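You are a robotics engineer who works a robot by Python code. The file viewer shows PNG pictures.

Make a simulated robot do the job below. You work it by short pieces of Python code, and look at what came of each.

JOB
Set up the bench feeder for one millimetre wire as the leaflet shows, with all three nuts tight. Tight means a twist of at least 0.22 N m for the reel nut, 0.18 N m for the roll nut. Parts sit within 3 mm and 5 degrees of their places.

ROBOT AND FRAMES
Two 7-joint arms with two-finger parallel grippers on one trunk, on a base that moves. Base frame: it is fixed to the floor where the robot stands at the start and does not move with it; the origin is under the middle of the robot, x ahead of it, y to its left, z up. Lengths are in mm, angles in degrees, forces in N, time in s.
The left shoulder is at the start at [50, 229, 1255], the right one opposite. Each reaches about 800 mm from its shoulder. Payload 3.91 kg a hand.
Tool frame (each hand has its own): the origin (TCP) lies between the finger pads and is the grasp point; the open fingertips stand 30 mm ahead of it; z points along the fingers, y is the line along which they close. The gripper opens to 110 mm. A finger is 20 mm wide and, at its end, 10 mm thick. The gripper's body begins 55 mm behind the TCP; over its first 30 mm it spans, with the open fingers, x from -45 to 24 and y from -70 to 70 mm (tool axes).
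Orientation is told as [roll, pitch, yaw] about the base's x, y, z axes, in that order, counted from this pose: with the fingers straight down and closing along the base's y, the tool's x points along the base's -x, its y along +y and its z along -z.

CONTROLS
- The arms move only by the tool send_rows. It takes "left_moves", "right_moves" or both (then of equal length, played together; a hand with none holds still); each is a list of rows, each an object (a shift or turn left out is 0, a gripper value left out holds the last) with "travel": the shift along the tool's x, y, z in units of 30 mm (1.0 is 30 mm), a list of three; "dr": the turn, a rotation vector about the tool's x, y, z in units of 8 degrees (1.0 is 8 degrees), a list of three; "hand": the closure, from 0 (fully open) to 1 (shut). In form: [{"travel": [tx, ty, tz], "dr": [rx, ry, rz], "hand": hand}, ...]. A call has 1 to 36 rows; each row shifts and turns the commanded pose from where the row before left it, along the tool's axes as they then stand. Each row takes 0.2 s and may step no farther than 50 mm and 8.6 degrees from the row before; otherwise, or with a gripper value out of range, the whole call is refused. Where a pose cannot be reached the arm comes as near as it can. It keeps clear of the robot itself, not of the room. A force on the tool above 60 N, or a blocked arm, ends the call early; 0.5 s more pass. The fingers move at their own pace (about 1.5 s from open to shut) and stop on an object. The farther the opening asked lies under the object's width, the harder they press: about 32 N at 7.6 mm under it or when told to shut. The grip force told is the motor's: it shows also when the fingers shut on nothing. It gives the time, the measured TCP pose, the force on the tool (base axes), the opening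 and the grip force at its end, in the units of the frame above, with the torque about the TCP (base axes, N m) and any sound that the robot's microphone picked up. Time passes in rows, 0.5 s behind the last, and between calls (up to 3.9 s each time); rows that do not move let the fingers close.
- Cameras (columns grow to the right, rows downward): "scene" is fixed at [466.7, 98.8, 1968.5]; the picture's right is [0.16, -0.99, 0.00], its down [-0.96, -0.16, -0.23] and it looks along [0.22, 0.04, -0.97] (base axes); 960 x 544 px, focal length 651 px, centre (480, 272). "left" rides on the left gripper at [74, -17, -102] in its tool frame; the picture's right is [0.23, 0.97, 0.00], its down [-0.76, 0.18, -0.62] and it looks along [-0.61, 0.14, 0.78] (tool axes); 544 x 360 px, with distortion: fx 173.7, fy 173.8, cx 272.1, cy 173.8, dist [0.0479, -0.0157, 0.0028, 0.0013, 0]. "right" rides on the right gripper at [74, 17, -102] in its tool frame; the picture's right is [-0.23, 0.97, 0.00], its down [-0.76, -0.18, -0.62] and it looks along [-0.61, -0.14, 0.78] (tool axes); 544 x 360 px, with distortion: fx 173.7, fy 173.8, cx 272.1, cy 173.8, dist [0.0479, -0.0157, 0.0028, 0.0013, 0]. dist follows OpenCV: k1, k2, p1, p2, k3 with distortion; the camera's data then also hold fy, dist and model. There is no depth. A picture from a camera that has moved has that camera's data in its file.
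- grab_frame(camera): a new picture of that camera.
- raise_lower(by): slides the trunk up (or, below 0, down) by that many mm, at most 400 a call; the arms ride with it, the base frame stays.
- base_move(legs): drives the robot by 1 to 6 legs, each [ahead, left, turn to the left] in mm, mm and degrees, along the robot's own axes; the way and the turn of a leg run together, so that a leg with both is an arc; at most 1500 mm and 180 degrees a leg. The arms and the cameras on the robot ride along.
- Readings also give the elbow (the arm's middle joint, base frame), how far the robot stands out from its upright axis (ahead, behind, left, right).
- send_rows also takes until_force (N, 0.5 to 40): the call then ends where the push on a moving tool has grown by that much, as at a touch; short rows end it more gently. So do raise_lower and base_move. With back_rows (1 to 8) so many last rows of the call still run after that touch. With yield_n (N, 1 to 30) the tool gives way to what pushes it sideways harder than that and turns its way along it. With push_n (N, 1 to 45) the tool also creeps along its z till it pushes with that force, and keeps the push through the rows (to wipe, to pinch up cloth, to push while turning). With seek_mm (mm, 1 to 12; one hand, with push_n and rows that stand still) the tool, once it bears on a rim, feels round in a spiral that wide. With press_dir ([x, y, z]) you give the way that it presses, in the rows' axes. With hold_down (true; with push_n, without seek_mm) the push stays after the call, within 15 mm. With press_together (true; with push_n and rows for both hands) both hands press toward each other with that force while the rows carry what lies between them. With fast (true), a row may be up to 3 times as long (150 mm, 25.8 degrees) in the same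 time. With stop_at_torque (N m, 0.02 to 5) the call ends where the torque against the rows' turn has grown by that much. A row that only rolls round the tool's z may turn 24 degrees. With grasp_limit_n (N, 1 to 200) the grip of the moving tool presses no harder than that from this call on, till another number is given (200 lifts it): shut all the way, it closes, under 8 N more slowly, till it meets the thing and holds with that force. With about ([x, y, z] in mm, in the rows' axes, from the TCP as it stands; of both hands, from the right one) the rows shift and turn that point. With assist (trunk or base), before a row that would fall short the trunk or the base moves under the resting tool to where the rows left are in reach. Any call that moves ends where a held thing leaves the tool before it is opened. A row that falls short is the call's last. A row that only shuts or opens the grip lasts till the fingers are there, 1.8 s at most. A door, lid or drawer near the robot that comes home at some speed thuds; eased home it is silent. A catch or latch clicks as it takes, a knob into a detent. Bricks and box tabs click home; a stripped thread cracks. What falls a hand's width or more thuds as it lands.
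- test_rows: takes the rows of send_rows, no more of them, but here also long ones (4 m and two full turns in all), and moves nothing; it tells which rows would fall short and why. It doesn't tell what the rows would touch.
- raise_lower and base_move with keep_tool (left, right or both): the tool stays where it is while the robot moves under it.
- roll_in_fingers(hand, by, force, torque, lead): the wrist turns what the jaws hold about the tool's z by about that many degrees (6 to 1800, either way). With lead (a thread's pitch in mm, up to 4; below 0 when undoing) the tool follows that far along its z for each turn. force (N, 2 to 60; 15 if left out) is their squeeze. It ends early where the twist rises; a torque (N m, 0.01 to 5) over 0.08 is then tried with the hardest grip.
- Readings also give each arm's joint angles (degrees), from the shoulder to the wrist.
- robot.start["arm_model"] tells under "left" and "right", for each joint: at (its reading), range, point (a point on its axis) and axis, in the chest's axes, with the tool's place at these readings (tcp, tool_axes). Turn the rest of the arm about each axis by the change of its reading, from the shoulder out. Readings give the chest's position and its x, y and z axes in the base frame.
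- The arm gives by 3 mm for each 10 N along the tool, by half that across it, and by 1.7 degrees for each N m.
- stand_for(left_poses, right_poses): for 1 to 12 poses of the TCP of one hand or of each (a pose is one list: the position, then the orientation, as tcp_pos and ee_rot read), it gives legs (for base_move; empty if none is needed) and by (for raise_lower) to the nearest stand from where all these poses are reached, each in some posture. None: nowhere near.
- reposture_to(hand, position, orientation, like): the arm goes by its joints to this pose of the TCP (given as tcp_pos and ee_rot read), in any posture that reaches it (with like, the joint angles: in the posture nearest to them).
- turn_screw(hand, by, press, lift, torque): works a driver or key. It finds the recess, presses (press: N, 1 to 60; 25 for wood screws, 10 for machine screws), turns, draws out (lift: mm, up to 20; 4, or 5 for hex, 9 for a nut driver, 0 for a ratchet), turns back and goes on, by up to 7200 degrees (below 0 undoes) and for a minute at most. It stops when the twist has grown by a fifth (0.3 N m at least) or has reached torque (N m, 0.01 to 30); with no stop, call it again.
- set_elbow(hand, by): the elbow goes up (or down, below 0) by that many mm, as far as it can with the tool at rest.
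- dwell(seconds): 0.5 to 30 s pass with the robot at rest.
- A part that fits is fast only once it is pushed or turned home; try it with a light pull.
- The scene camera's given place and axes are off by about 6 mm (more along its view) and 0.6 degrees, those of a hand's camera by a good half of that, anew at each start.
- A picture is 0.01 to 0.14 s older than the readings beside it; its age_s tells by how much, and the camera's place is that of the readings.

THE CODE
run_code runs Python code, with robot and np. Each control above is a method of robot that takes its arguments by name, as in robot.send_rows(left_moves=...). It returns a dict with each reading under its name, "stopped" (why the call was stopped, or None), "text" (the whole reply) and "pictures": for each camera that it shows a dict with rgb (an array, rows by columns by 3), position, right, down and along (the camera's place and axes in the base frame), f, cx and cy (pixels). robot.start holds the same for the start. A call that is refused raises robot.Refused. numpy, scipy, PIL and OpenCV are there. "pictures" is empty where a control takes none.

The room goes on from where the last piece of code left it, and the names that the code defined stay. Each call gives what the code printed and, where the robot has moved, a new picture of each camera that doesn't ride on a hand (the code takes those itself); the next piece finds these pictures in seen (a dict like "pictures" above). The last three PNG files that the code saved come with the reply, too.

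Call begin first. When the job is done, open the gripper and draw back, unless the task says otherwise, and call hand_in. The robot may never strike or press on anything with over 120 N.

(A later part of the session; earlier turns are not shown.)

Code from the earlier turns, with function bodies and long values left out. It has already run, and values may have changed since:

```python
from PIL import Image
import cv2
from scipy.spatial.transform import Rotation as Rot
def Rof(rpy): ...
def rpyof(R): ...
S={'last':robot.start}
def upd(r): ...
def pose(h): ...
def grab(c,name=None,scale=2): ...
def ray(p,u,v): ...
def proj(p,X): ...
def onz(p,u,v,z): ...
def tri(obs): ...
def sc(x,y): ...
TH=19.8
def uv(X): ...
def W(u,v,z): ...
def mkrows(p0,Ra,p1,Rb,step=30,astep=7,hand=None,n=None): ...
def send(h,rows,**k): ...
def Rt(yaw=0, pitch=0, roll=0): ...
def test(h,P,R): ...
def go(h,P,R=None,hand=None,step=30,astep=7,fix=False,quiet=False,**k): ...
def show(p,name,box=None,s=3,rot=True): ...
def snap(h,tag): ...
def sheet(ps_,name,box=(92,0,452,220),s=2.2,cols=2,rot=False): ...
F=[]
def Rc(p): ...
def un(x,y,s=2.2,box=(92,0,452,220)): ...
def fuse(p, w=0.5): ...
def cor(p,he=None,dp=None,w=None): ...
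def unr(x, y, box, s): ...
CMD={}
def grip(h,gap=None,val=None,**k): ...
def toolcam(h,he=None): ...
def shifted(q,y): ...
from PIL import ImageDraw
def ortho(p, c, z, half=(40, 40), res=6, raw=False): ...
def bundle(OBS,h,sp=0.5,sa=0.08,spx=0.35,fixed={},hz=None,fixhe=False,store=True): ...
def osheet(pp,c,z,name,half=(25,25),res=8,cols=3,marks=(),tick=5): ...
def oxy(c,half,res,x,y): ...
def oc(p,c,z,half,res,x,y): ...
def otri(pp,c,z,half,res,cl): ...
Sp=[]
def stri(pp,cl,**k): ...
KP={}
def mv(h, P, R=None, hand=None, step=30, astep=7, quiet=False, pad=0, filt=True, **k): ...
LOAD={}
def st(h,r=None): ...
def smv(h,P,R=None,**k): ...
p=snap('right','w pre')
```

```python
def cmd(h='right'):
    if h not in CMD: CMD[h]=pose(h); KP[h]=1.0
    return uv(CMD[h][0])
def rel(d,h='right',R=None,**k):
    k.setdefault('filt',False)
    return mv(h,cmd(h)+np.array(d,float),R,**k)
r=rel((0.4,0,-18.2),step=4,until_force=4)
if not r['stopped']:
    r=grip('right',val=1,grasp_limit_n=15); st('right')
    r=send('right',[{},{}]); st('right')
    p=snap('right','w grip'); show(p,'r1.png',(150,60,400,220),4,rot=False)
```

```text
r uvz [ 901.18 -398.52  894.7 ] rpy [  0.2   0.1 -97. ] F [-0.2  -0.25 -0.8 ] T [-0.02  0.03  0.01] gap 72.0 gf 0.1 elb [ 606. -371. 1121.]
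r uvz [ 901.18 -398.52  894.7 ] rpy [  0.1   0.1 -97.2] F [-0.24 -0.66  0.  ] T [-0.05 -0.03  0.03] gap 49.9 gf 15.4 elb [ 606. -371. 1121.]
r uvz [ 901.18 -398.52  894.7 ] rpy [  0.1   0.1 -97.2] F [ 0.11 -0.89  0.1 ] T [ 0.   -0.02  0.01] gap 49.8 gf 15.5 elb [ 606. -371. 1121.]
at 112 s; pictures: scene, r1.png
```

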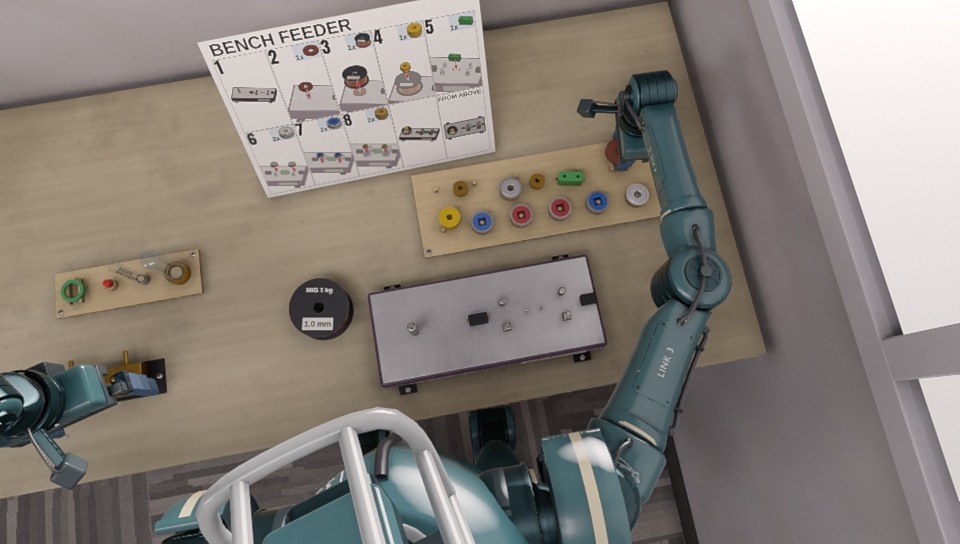

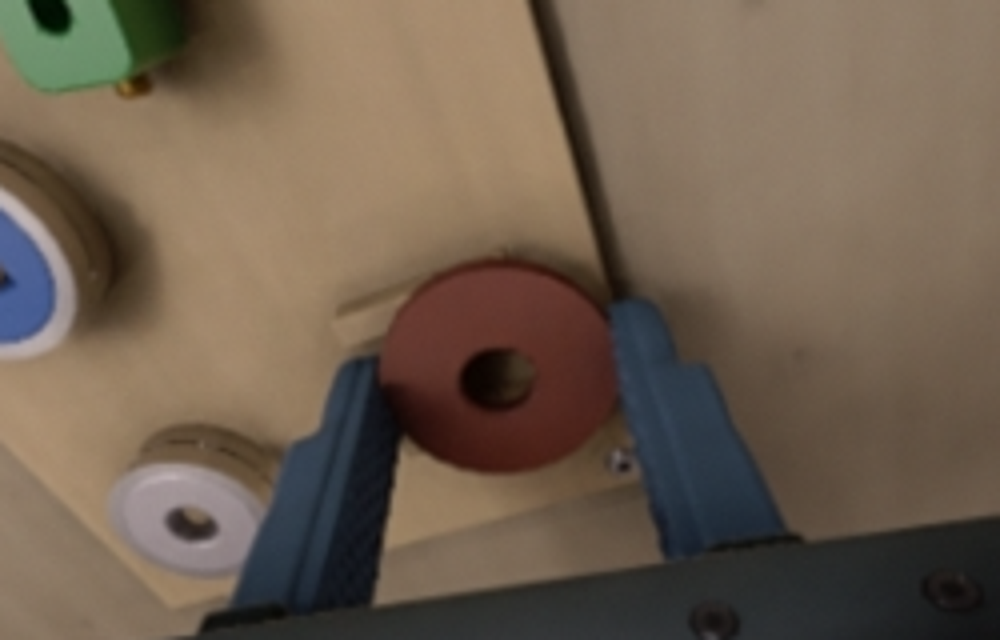

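```python
def tview(p,zt,name=None,half=35,res=8,marks=(),c=(0,0)):
    # tool-frame plane z=zt; picture up = +x (toward camera), right = +y
    q=toolcam(p['h']); n=int(2*half*res)
    xs=c[0]+half-(np.arange(n)+0.5)/res; ys=c[1]-half+(np.arange(n)+0.5)/res
    A,B=np.meshgrid(xs,ys,indexing='ij')
    xy=proj(q,np.c_[A.ravel(),B.ravel(),np.full(A.size,zt)]).astype(np.float32).reshape(n,n,2)
    arr=cv2.remap(p['rgb'],xy[...,0],xy[...,1],cv2.INTER_CUBIC)
    im=Image.fromarray(arr); d=ImageDraw.Draw(im)
    for k in range(-20,21):
        L=8 if k%2==0 else 4; x=n/2+k*5*res
        d.line([(x,0),(x,L)],fill='cyan'); d.line([(x,n-L),(x,n)],fill='cyan'); d.line([(0,x),(L,x)],fill='cyan'); d.line([(n-L,x),(n,x)],fill='cyan')
    d.line([(n/2-3,n/2),(n/2+3,n/2)],fill='lime'); d.line([(n/2,n/2-3),(n/2,n/2+3)],fill='lime')
    for mk in marks:
        if len(mk)>3: a=np.radians(mk[3]+45+90*np.arange(5)); rr=mk[2]*2**.5
        else: a=np.linspace(0,2*np.pi,49); rr=mk[2]
        pts=[(n/2+(mk[1]-c[1]+rr*np.sin(t))*res-.5,n/2-(mk[0]-c[0]+rr*np.cos(t))*res-.5) for t in a]
        if len(mk)>3: d.line(pts,fill='lime')
        else: d.point(pts,fill='lime'); d.point([(x+1,y) for x,y in pts],fill='lime')
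    if name: im.save(name)
    return im
r=rel((0,0,25),step=6)
smv('right',(880,-370,1020),Rt(-97),step=20)
smv('right',(700,-60,1020),Rt(-97),step=25,quiet=True)
smv('right',(638.8,14.7,1012),Rt(-97),step=20,pad=1)
p=snap('right','w over')
tview(p,23.5,'r1.png',marks=[(0,0,26),(0,0,8.3)])
osheet([p],(638.8,14.7),967,'r2.png',half=(30,30),res=8,cols=1,marks=[(638.8,14.7,967,4.5),(638.8,14.7,899.7,7.5)])
print(uv(cor(p)['t']))
```

```text
r uvz [ 901.48 -397.99  918.9 ] rpy [  0.2   0.  -97.2] F [0.45 1.54 0.8 ] T [-0.01  0.   -0.01] gap 49.8 gf 14.2 elb [ 600. -374. 1132.]
r uvz [ 878.9  -371.27 1021.6 ] rpy [  0.2   0.  -97.2] F [-0.08  0.67 -0.7 ] T [-0.01 -0.03 -0.01] gap 49.8 gf 14.1 elb [ 584. -401. 1169.]
r uvz [ 639.51   16.23 1012.1 ] rpy [  0.2   0.  -97.2] F [ 0.85 -0.3  -0.5 ] T [ 0.01 -0.   -0.01] gap 49.8 gf 14.3 elb [ 653. -279. 1150.]
[ 639.76   16.15 1011.87]
at 120 s; pictures: scene, r1.png, r2.png
```

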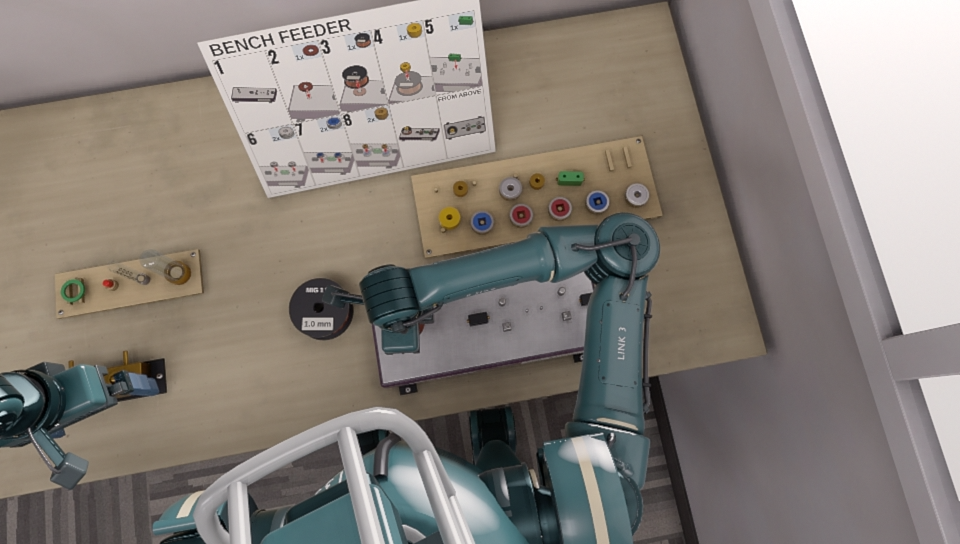

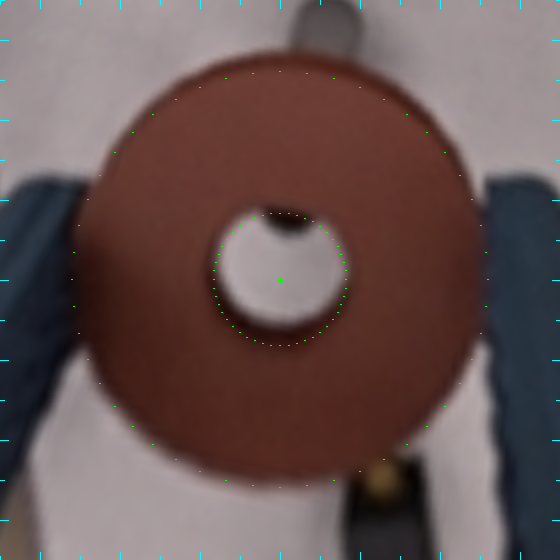

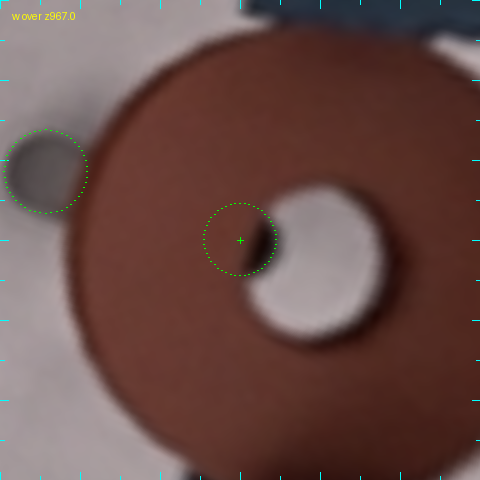

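```python
def align(p,P,R=None,off=(0,0),h='right',**k):
    # shift so that the tool point off (x,y) comes over P, judged from picture p's pose
    q=cor(p); t=uv(q['t']+q['Rt']@np.array([off[0],off[1],27.]))
    d=np.array([P[0]-t[0],P[1]-t[1],0]); print('shift',d)
    return rel(d,h,R,**k)
align(p,(638.8,14.7),off=(0.2,0))
r=rel((0,0,-26),step=4,until_force=3)
p=snap('right','w in'); print(uv(cor(p)['t']))
tview(p,23.5,'r1.png',marks=[(0,0,26),(0,0,8.6)])
```

```text
shift [-1.06 -1.64  0.  ]
r uvz [ 638.38   14.3  1011.3 ] rpy [  0.2   0.1 -97.2] F [-0.57 -0.11 -0.6 ] T [ 0.   -0.02  0.04] gap 49.8 gf 13.9 elb [ 656. -283. 1146.]
r uvz [638.05  13.68 985.4 ] rpy [  0.2   0.  -97.2] F [-0.53  0.3   0.6 ] T [-0.04 -0.04 -0.01] gap 49.8 gf 14.0 elb [ 653. -284. 1136.]
[638.16  13.84 985.53]
at 122 s; pictures: scene, r1.png
```

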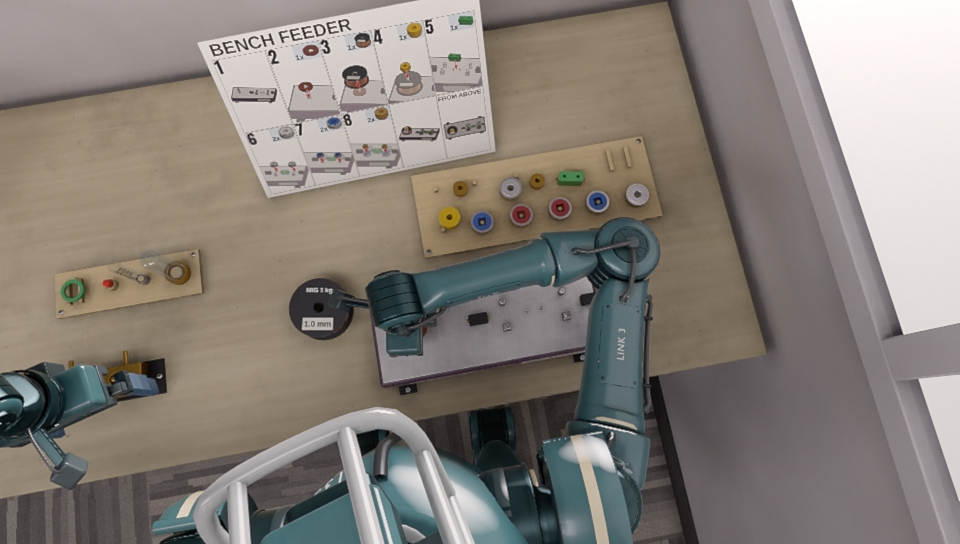

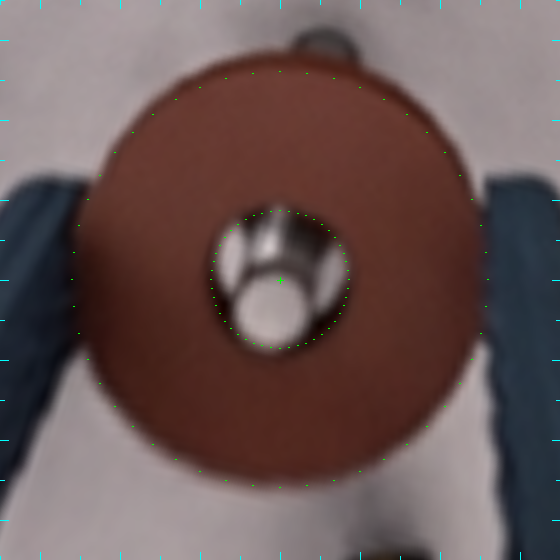

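```python
r=rel((0.2,0,-25),step=3,until_force=3)
if not r['stopped']:
    r=rel((0,0,-35),step=3,until_force=3)
p=snap('right','w down'); print(uv(cor(p)['t']))
tview(p,23.5,'r1.png',marks=[(0,0,26),(0,0,8.6)])
```

```text
r uvz [638.74  13.22 961.7 ] rpy [  0.2   0.  -97.2] F [0.13 0.06 0.3 ] T [0.03 0.02 0.01] gap 49.8 gf 13.5 elb [ 651. -289. 1123.]
r uvz [637.94  12.76 929.5 ] rpy [  0.2   0.  -97.2] F [-0.05  0.76  0.8 ] T [-0.02  0.03  0.02] gap 49.8 gf 13.2 elb [ 647. -288. 1106.]
   >> ["stopped in row 12 (right hand): the force on the tool changed by as much as was asked; the commanded pose now lies on the row's line, as far along as the tool got"]
[637.79  13.39 929.78]
at 127 s; pictures: scene, r1.png
```

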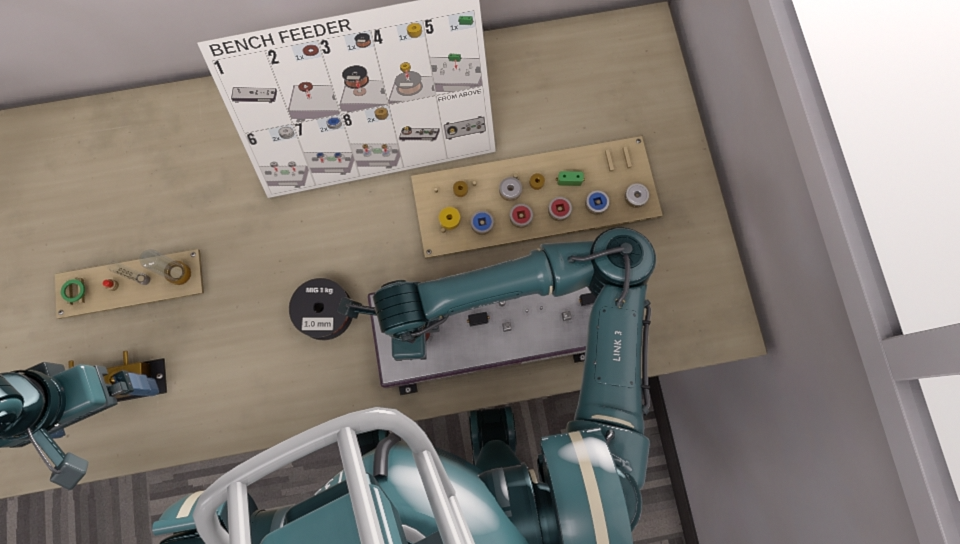

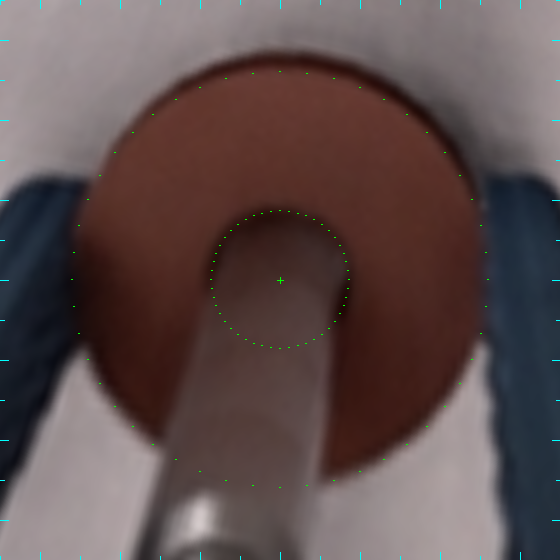

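```python
rel((0,0,0.6),quiet=True)
grip('right',70); st('right')
rel((0,0,85),step=15,pad=1)
p=snap('right','w done'); 
osheet([p],(638.5,14.2),903.7,'r1.png',half=(40,40),res=7,cols=1,marks=[(638.5,14.2,903.7,26),(638.5,14.2,967,4.5)])
grip('right',110)
print(test('right',(708.3,166.7,1010),Rt(-97)), test('right',(708.3,166.7,890),Rt(-97)), test('right',(708.3,166.7,890),Rt(0)))
```

```text
r uvz [637.81  12.7  929.5 ] rpy [  0.2   0.  -97.2] F [ 0.06 -0.13  0.5 ] T [ 0.02 -0.02 -0.01] gap 70.0 gf 0.1 elb [ 647. -288. 1106.]
r uvz [ 638.55   14.77 1014.5 ] rpy [  0.2   0.  -97.2] F [0.14 0.69 1.  ] T [ 0.02  0.02 -0.01] gap 70.0 gf 0.1 elb [ 656. -284. 1164.]
every row is in reach every row is in reach every row is in reach
at 131 s; pictures: scene, r1.png
```

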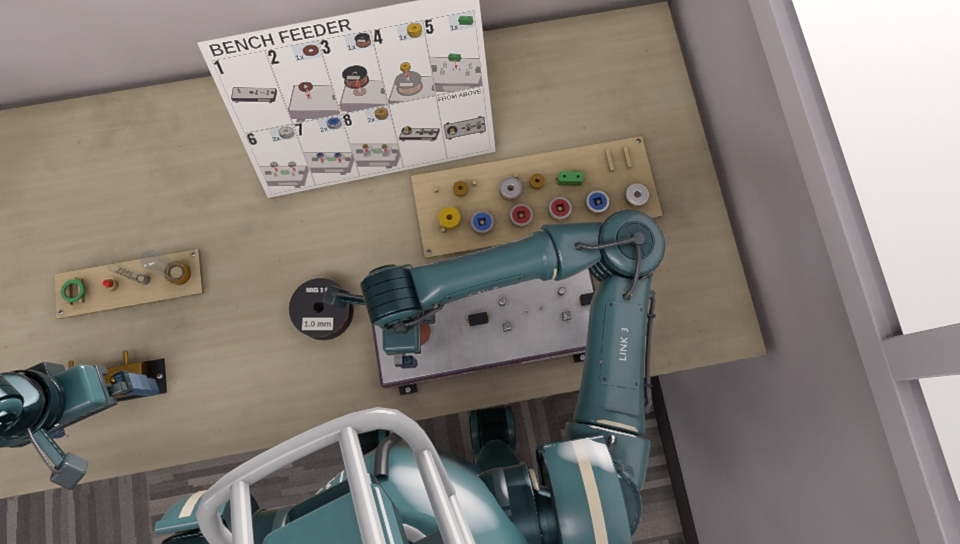

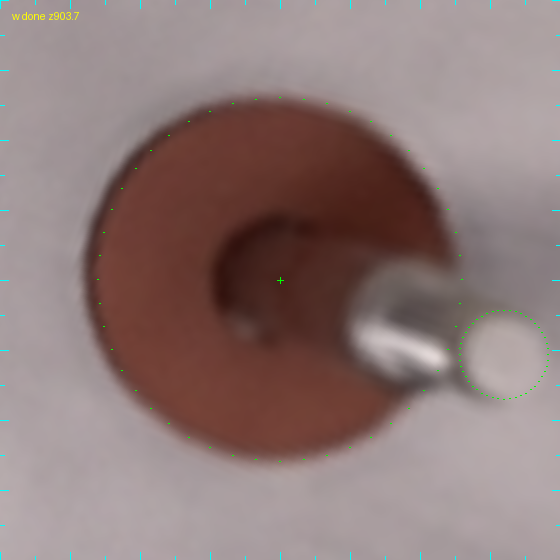

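```python
smv('right',(708.3,166.7,1012),Rt(-100),step=25,quiet=True)
smv('right',(708.3,166.7,940),Rt(-100),step=20,pad=1)
p=snap('right','reel pre'); print(uv(cor(p)['t']))
osheet([p],(708.3,166.7),894.5,'r1.png',half=(65,65),res=6,cols=1,marks=[(708.3,166.7,894.5,50),(708.3,166.7,894.5,8.6)])
```

```text
r uvz [708.43 167.53 938.9 ] rpy [ -0.3  -0.1 -99.9] F [-0.13 -0.06  0.  ] T [ 0.01  0.02 -0.01] gap 109.8 gf 0.1 elb [ 667. -129. 1134.]
[708.28 167.63 938.98]
at 134 s; pictures: scene, r1.png
```

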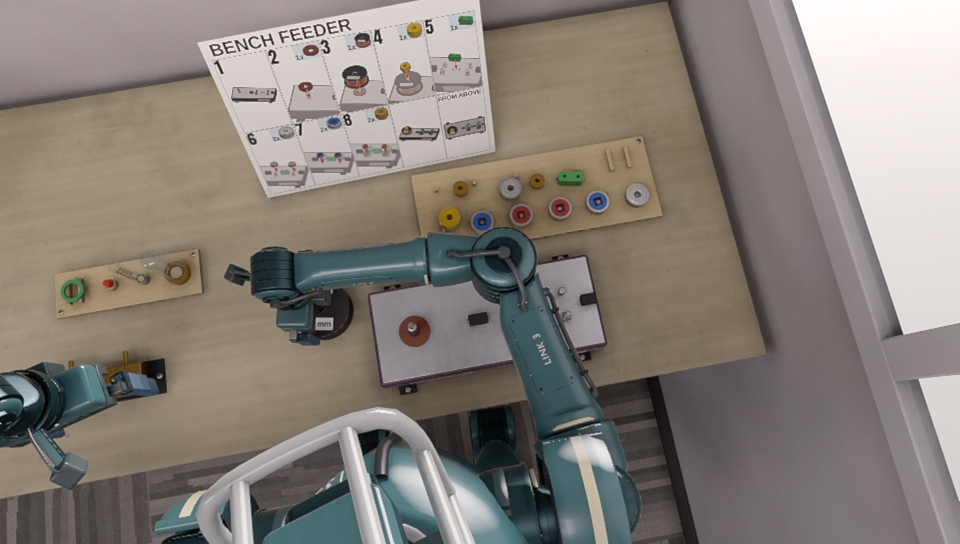

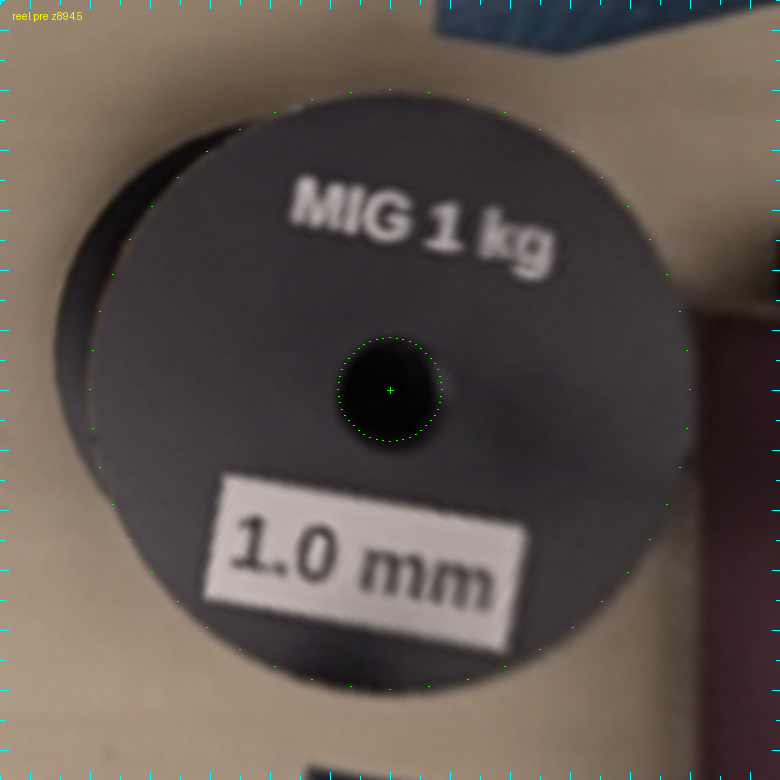

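```python
align(p,(707.6,165.9))
r=rel((0,0,-48),step=5,until_force=4)
if not r['stopped']:
    r=rel((0,0,-14),step=2,until_force=3)
    rel((0,0,0.8))
    p=snap('right','reel low'); show(p,'r1.png',(92,0,452,220),3,rot=False)
```

```text
shift [-0.53 -1.74  0.  ]
r uvz [707.11 166.52 938.4 ] rpy [ -0.3  -0.1 -99.9] F [ 0.2   0.56 -0.3 ] T [-0.01  0.01 -0.01] gap 109.8 gf 0.0 elb [ 666. -132. 1134.]
r uvz [708.06 165.33 891.2 ] rpy [ -0.3  -0.1 -99.9] F [ 0.4  -0.67  0.4 ] T [-0.02  0.01  0.04] gap 109.8 gf 0.0 elb [ 663. -128. 1112.]
r uvz [709.1  165.27 881.  ] rpy [ -0.2  -0.1 -99.9] F [-0.43 -0.59  0.3 ] T [-0.   -0.04  0.01] gap 109.8 gf 0.0 elb [ 663. -128. 1104.]
   >> ["stopped in row 7 (right hand): the force on the tool changed by as much as was asked; the commanded pose now lies on the row's line, as far along as the tool got"]
r uvz [709.1  165.27 881.  ] rpy [ -0.2  -0.1 -99.9] F [-0.59 -0.75  0.1 ] T [ 0.   -0.02 -0.02] gap 109.8 gf 0.2 elb [ 663. -128. 1104.]
at 139 s; pictures: scene, r1.png
```

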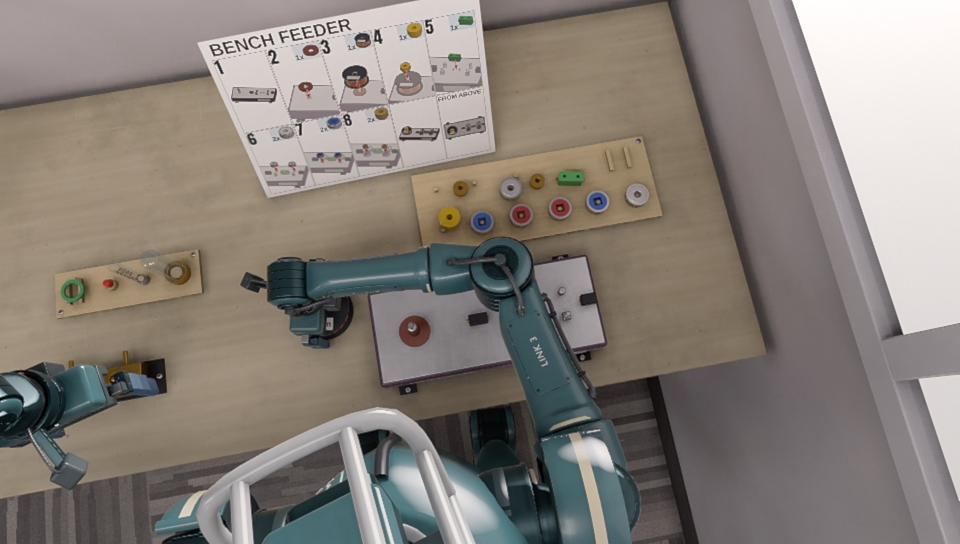

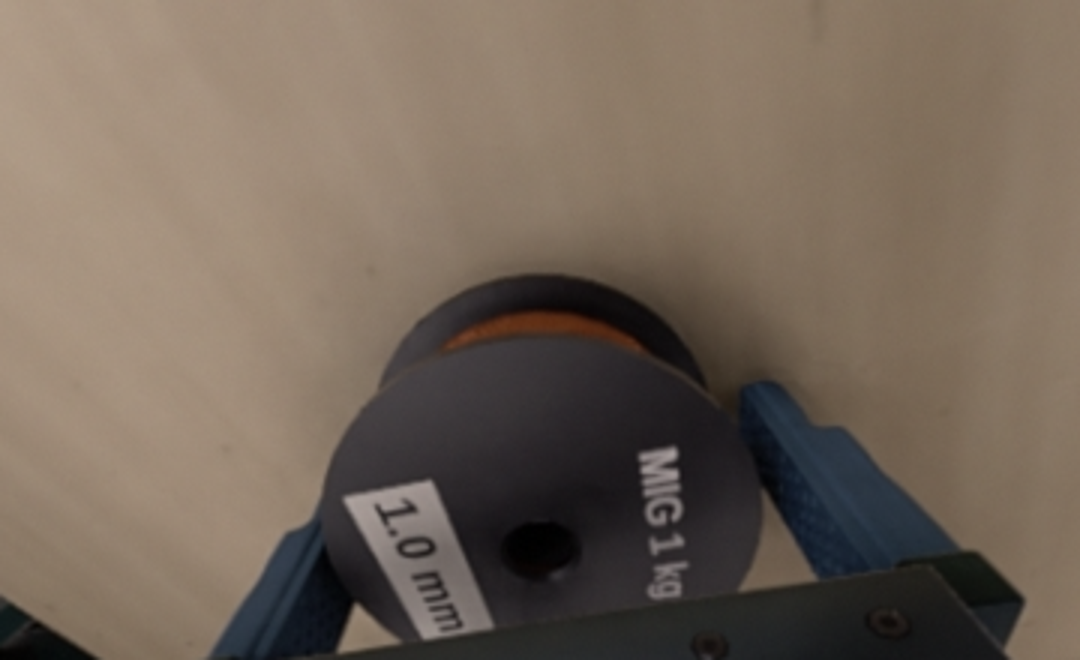

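```python
r=grip('right',val=1,grasp_limit_n=200); st('right')
r=rel((0,0,18),step=3,pad=3)
p=snap('right','reel up')
tview(p,-13.3,'r1.png',half=60,res=6,marks=[(0,0,50),(0,0,8.6)])
tview(p,28,'r2.png',half=60,res=6,marks=[(0,0,50)])
```

```text
r uvz [708.6  165.35 881.1 ] rpy [ -0.2  -0.1 -99.9] F [-0.15  1.65 -0.9 ] T [0.   0.   0.01] gap 95.0 gf 31.8 elb [ 663. -128. 1104.]
r uvz [708.46 167.31 899.1 ] rpy [ -0.2  -0.2 -99.9] F [ 0.25 -0.2  -9.7 ] T [-0.04 -0.01 -0.01] gap 95.0 gf 32.0 elb [ 662. -132. 1116.]
at 142 s; pictures: scene, r1.png, r2.png
```

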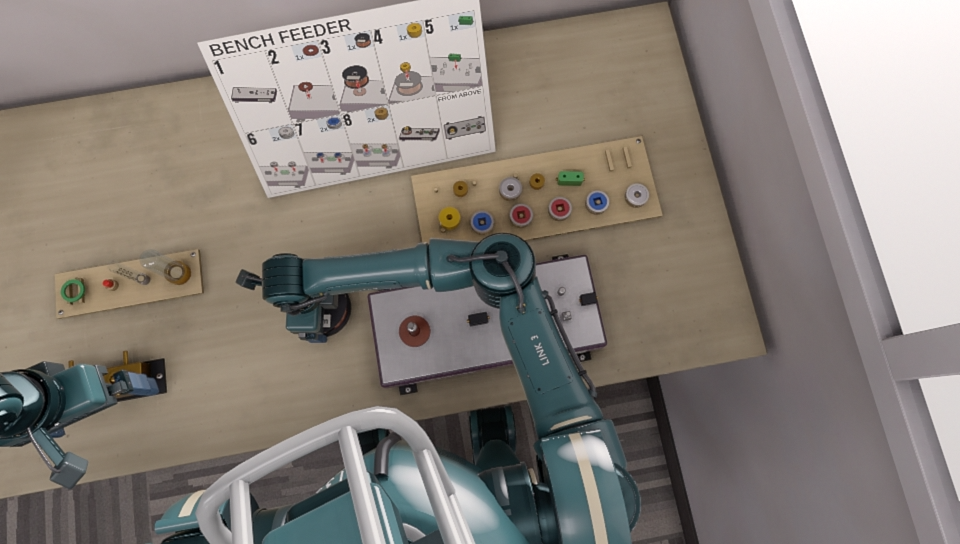

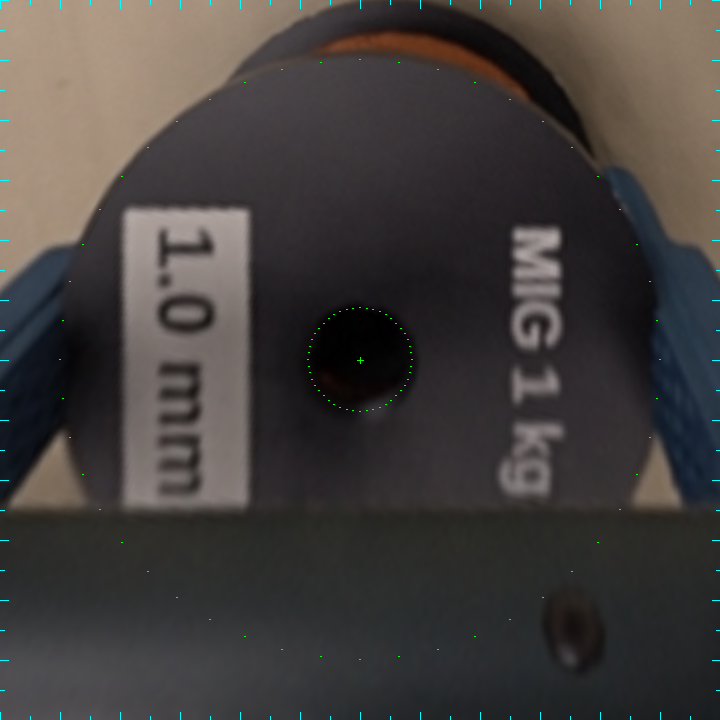

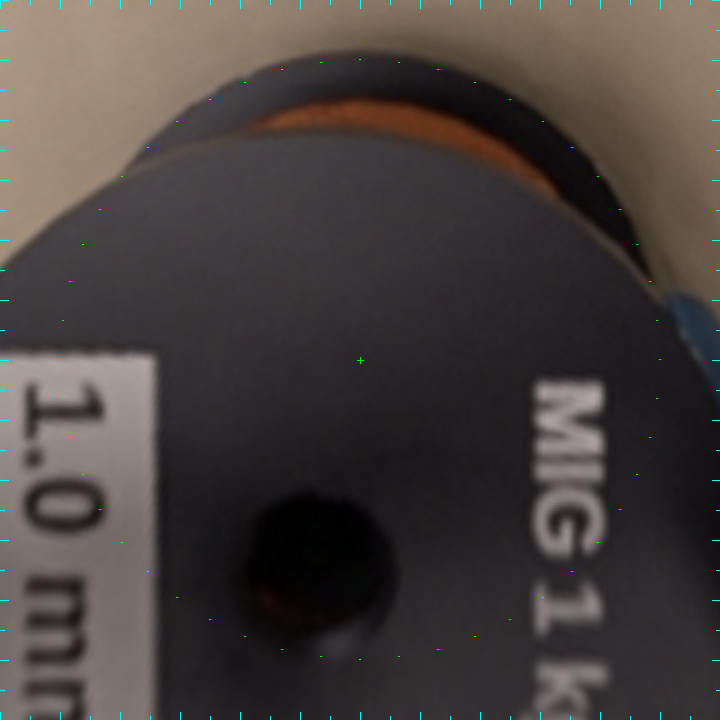

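```python
LOAD['right']=np.array([0,0,-9.7])
SPN=(638.5,14.3)
smv('right',(708,166,1015),Rt(-100),step=12)
smv('right',(SPN[0],SPN[1],1015),Rt(-89.6),step=12,astep=2)
smv('right',(SPN[0],SPN[1],1005),Rt(-89.6),step=4,pad=2)
p=snap('right','reel over'); print(uv(cor(p)['t']))
tview(p,-13.3,'r1.png',half=60,res=6,marks=[(0,0,50),(0,0,8.6)])
```

```text
r uvz [ 706.3   166.92 1013.2 ] rpy [  0.3  -0.1 -99.9] F [ -0.42  -0.27 -10.6 ] T [-0.03 -0.03 -0.01] gap 95.0 gf 31.8 elb [ 668. -131. 1176.]
r uvz [ 637.28   13.   1013.4 ] rpy [  0.2   0.2 -89.5] F [  0.16   0.15 -11.3 ] T [-0.01 -0.01  0.01] gap 95.0 gf 31.7 elb [ 656. -287. 1167.]
r uvz [ 638.44   11.2  1006.3 ] rpy [  0.2   0.2 -89.5] F [  0.37   1.03 -10.5 ] T [ 0.01 -0.    0.  ] gap 95.0 gf 32.3 elb [ 654. -284. 1160.]
[ 638.65   12.17 1005.15]
at 149 s; pictures: scene, r1.png
```

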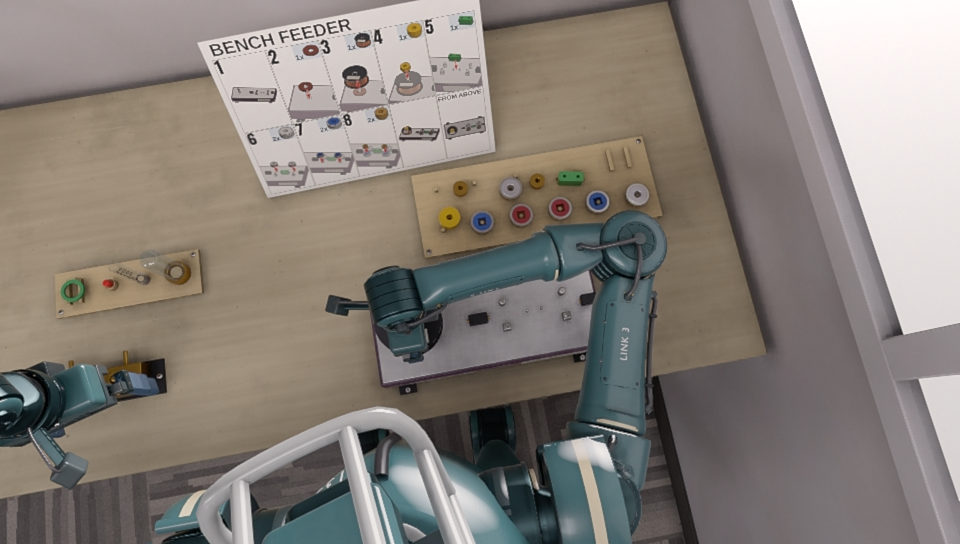

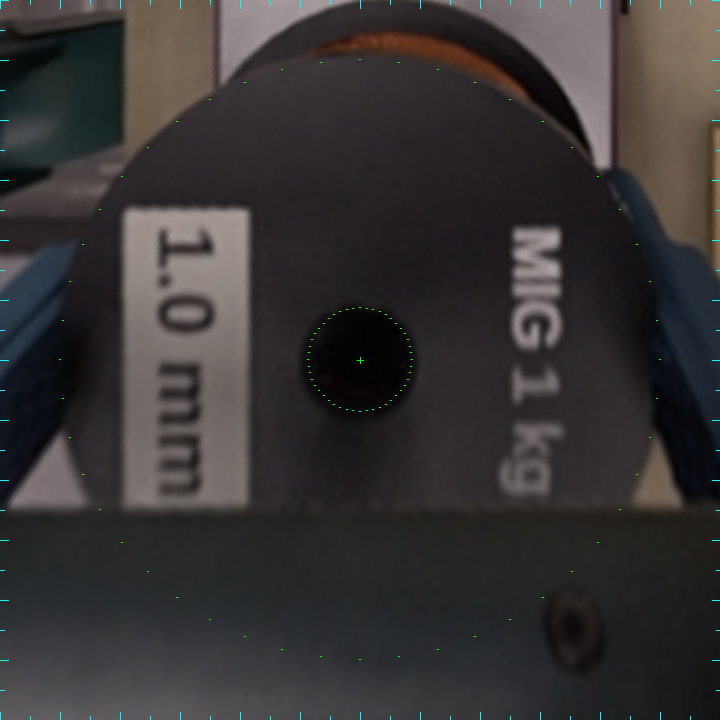

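```python
rel((-0.1,1.4,0))
r=rel((0,0,-18),step=2,until_force=4)
if not r['stopped']:
    r=rel((0,0,-22),step=2,until_force=4)
p=snap('right','reel in'); print(uv(cor(p)['t']))
tview(p,-13.3,'r1.png',half=60,res=6,marks=[(0,0,50),(0,0,8.6)])
```

```text
r uvz [ 637.78   14.09 1005.3 ] rpy [  0.2   0.2 -89.5] F [-0.65  0.55 -9.7 ] T [-0.02 -0.    0.  ] gap 95.0 gf 32.0 elb [ 652. -286. 1163.]
r uvz [638.86  15.62 985.5 ] rpy [  0.2   0.2 -89.5] F [  0.57   0.11 -11.  ] T [-0.02  0.03  0.04] gap 95.0 gf 31.8 elb [ 659. -286. 1150.]
r uvz [638.87  14.76 979.6 ] rpy [  0.2   0.2 -89.5] F [ -0.3   -0.53 -11.3 ] T [-0.    0.02 -0.02] gap 95.0 gf 32.1 elb [ 655. -286. 1150.]
   >> ["stopped in row 6 (right hand): the force on the tool changed by as much as was asked; the commanded pose now lies on the row's line, as far along as the tool got"]
[639.24  14.6  979.11]
at 153 s; pictures: scene, r1.png
```

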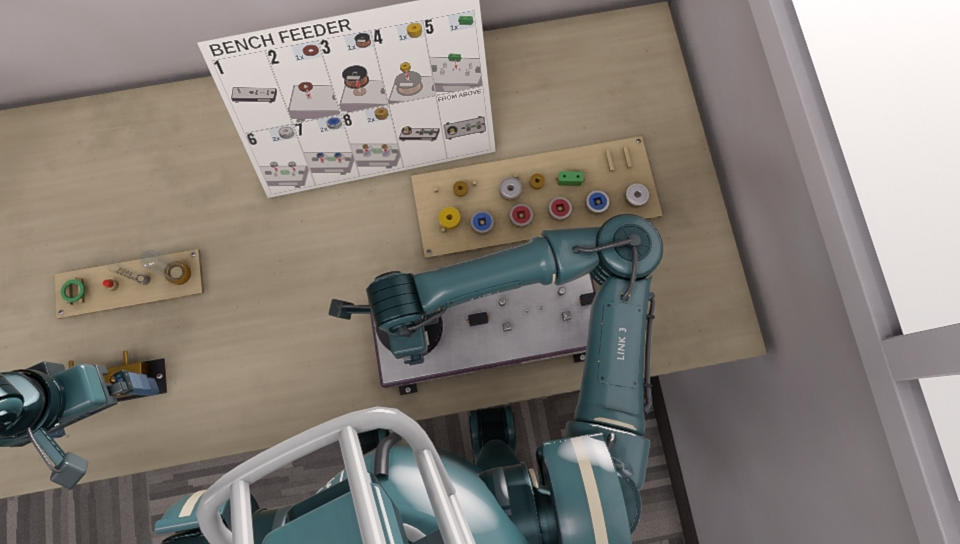

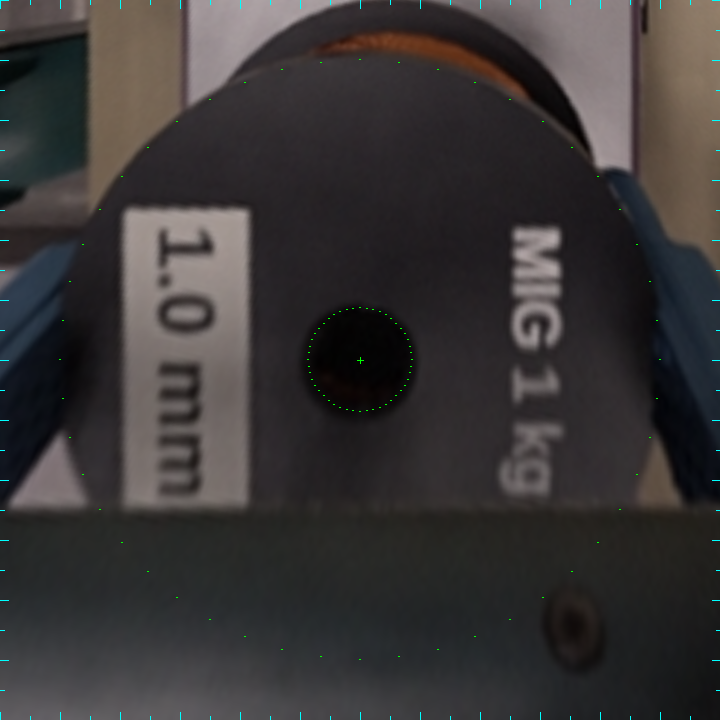

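```python
rel((-0.7,-1.2,1.0))
r=rel((0,0,-14),step=1.5,until_force=5)
p=snap('right','reel in'); print(uv(cor(p)['t']))
```

```text
r uvz [637.91  14.15 980.3 ] rpy [  0.2   0.2 -89.5] F [-0.23 -0.34 -9.8 ] T [-0.05 -0.    0.01] gap 95.0 gf 31.7 elb [ 655. -286. 1150.]
r uvz [638.32  14.43 967.8 ] rpy [  0.2   0.2 -89.5] F [ 0.05 -0.76 -9.9 ] T [-0.03  0.    0.05] gap 95.0 gf 31.9 elb [ 653. -284. 1140.]
[637.98  13.69 967.59]
at 156 s; pictures: scene
```

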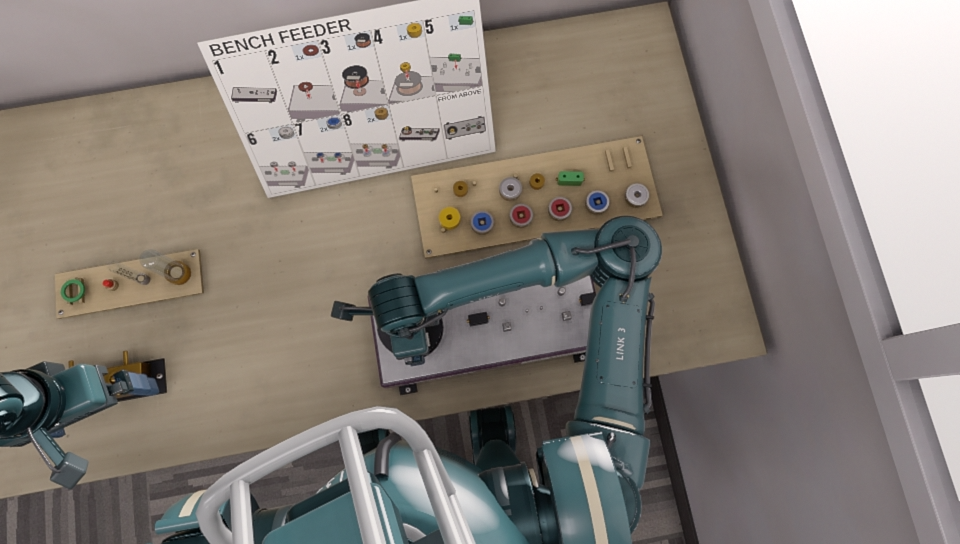

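```python
r=rel((0,0,-39),step=2,until_force=8)
r=upd(robot.dwell(seconds=0.6)); st('right')
p=snap('right','reel down'); print(uv(cor(p)['t']))
tview(p,-13.3,'r1.png',half=60,res=6,marks=[(0,0,50),(0,0,8.6)])
```

```text
r uvz [639.28  14.72 935.6 ] rpy [  0.1   0.1 -89.5] F [ 0.01 -0.85 -8.  ] T [-0.05  0.08 -0.02] gap 95.0 gf 31.7 elb [ 651. -286. 1126.]
   >> ["stopped in row 19 (right hand): the force on the tool changed by as much as was asked; the commanded pose now lies on the row's line, as far along as the tool got"]
r uvz [639.37  14.69 935.6 ] rpy [  0.1   0.1 -89.5] F [ 0.1   0.28 -8.5 ] T [-0.06  0.04 -0.01] gap 95.0 gf 31.5 elb [ 651. -286. 1126.]
[638.2   14.99 936.02]
at 161 s; pictures: scene, r1.png
```

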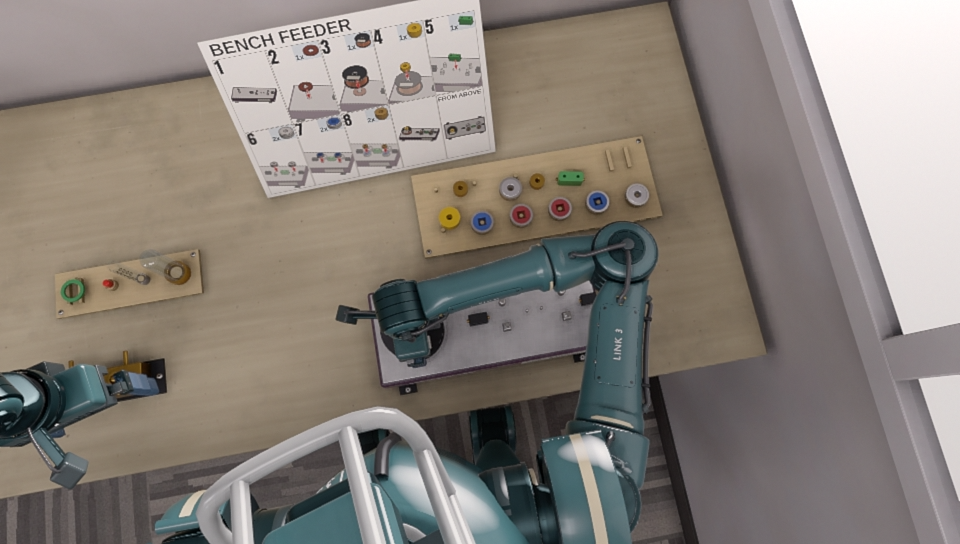

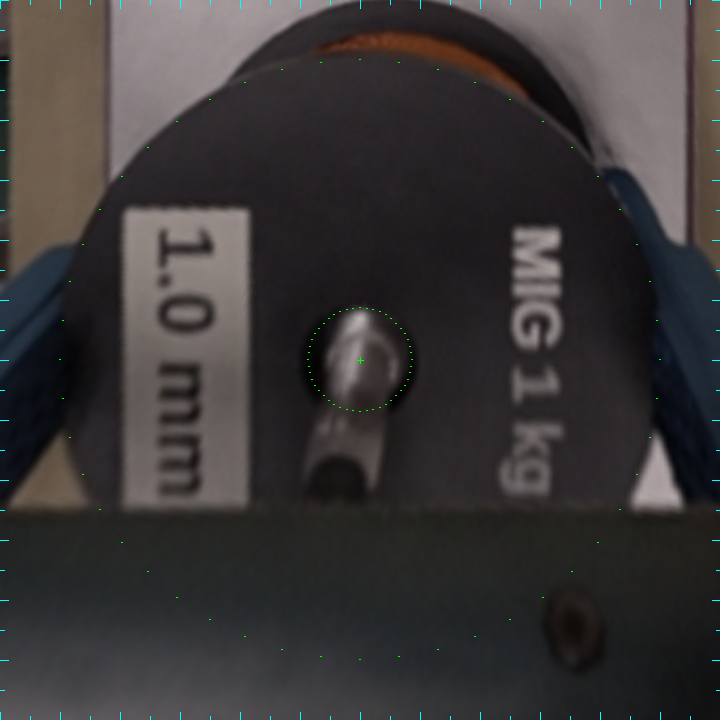

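```python
rel((0,0,-2.0),step=1,pad=2)
grip('right',110); LOAD.pop('right'); st('right')
rel((0,0,85),step=10,pad=1)
p=snap('right','reel done'); 
osheet([p],(638.3,14.0),949,'r1.png',half=(60,60),res=6,cols=1,marks=[(638.3,14,949,50),(638.3,14,967,4.5)])
smv('right',(820,-85,1010),Rt(-90),quiet=True)
Y=[]
for P,yaw in [((835,-90,945),-90),((835,-90,945),-170),((835,-90,945),-10)]:
    if yaw==-10: smv('right',P,Rt(-90),quiet=True)
    smv('right',P,Rt(yaw),pad=1); Y.append(snap('right','y%d'%yaw))
osheet(Y,(850,-90),876,'r2.png',half=(60,55),res=5,cols=3)
```

```text
r uvz [639.41  14.78 935.5 ] rpy [  0.    0.1 -89.4] F [ 0.14  0.69 -3.  ] T [-0.07  0.09  0.02] gap 95.0 gf 31.7 elb [ 651. -286. 1126.]
r uvz [639.63  14.81 935.9 ] rpy [  0.1   0.1 -89.4] F [-0.35 -0.09 -0.5 ] T [ 0.01 -0.01  0.  ] gap 110.0 gf 0.1 elb [ 651. -286. 1126.]
r uvz [ 638.41   14.08 1018.  ] rpy [  0.1   0.1 -89.4] F [-0.1  -0.28  0.3 ] T [-0.01  0.    0.02] gap 110.0 gf 0.0 elb [ 653. -284. 1166.]
r uvz [833.46 -90.37 943.2 ] rpy [  0.    0.1 -89.9] F [ 0.15 -0.16 -0.1 ] T [ 0.03 -0.    0.02] gap 110.0 gf 0.1 elb [ 639. -317. 1130.]
r uvz [834.6  -91.94 947.6 ] rpy [   0.    -0.1 -170.4] F [0.11 0.6  1.3 ] T [ 0.03 -0.01  0.  ] gap 110.0 gf 0.0 elb [ 636. -320. 1126.]
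r uvz [833.87 -90.73 944.7 ] rpy [-0.1  0.  -9.9] F [-0.01 -0.32 -0.7 ] T [-0.04  0.    0.03] gap 110.0 gf 0.1 elb [ 638. -319. 1142.]
at 176 s; pictures: scene, r1.png, r2.png
```

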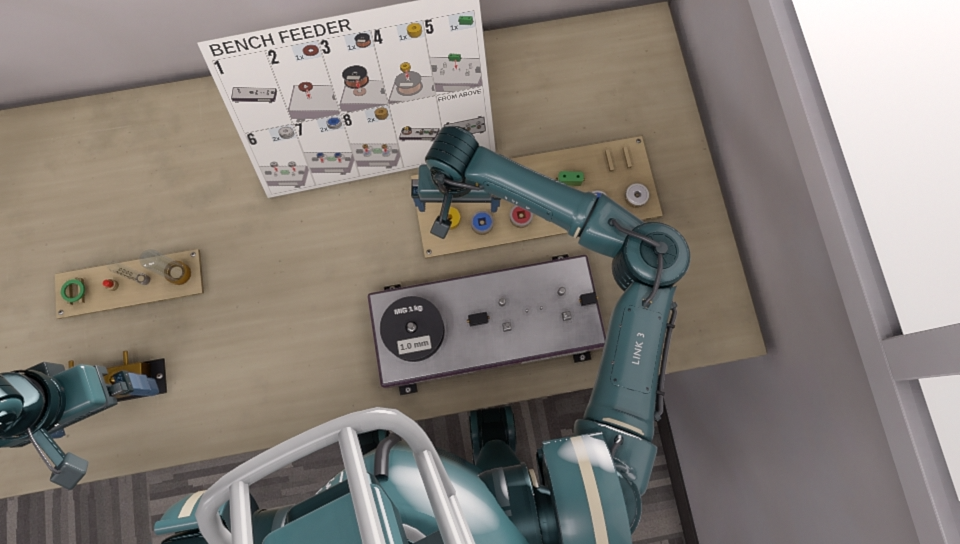

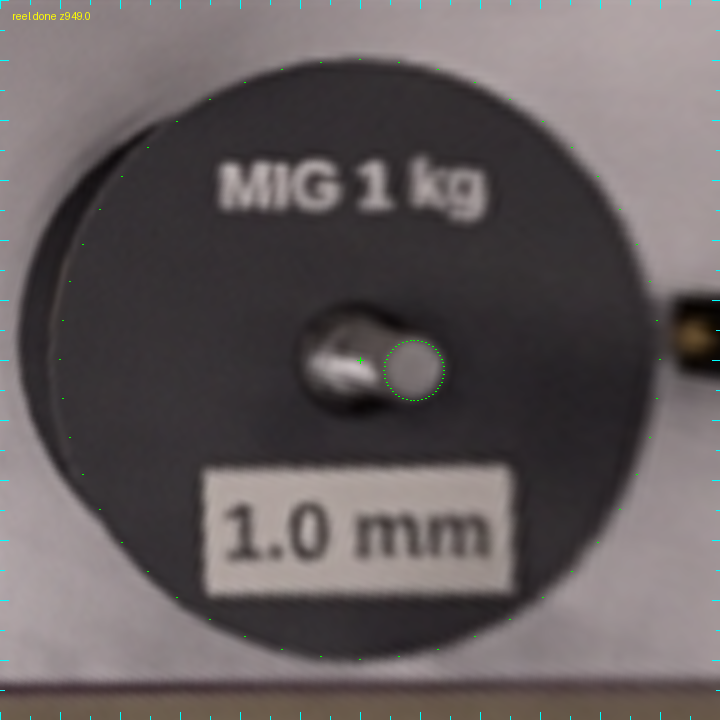

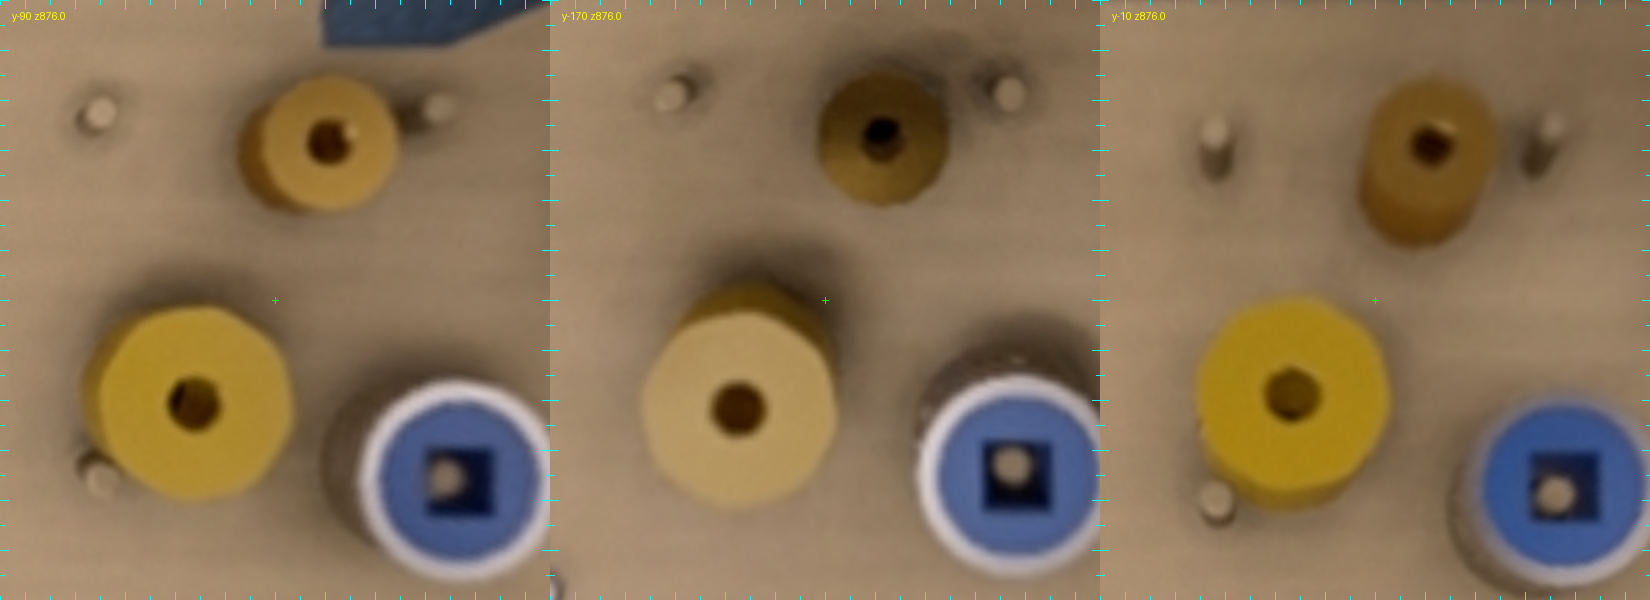

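```python
a=(Y,(850,-90),876,(60,55),5)
for n,c in dict(yellow=[(194,404),(738,409),(1292,394)],ypeg=[(100,480),None,(1216,499)],brass1=[(330,142),(883,139),(1432,145)],bpeg=[(438,107),(1009,94),(1552,127)],lpeg=[(100,113),(672,95),(1216,132)],blue1=[(461,482),(1017,476),(1565,486)]).items():
    print(n,otri(*a,c))
osheet(Y,(829.5,-73),880,'r2.png',half=(27,27),res=10,cols=3,marks=[(829.5,-73,880,19)])
```

```text
yellow (array([829.63, -73.04, 879.08]), [0.3, 0.0, 0.3])
ypeg (array([812.35, -57.77, 867.6 ]), [0.5, 0.5])
brass1 (array([ 881.8 , -101.78,  874.68]), [0.1, 0.1, 0.0])
bpeg (array([ 890.13, -128.25,  868.01]), [0.3, 0.2, 0.2])
lpeg (array([889.52, -57.8 , 867.12]), [0.5, 0.1, 0.5])
blue1 (array([ 813.26, -128.91,  873.74]), [0.3, 0.1, 0.2])
at 176 s; pictures: r2.png
```

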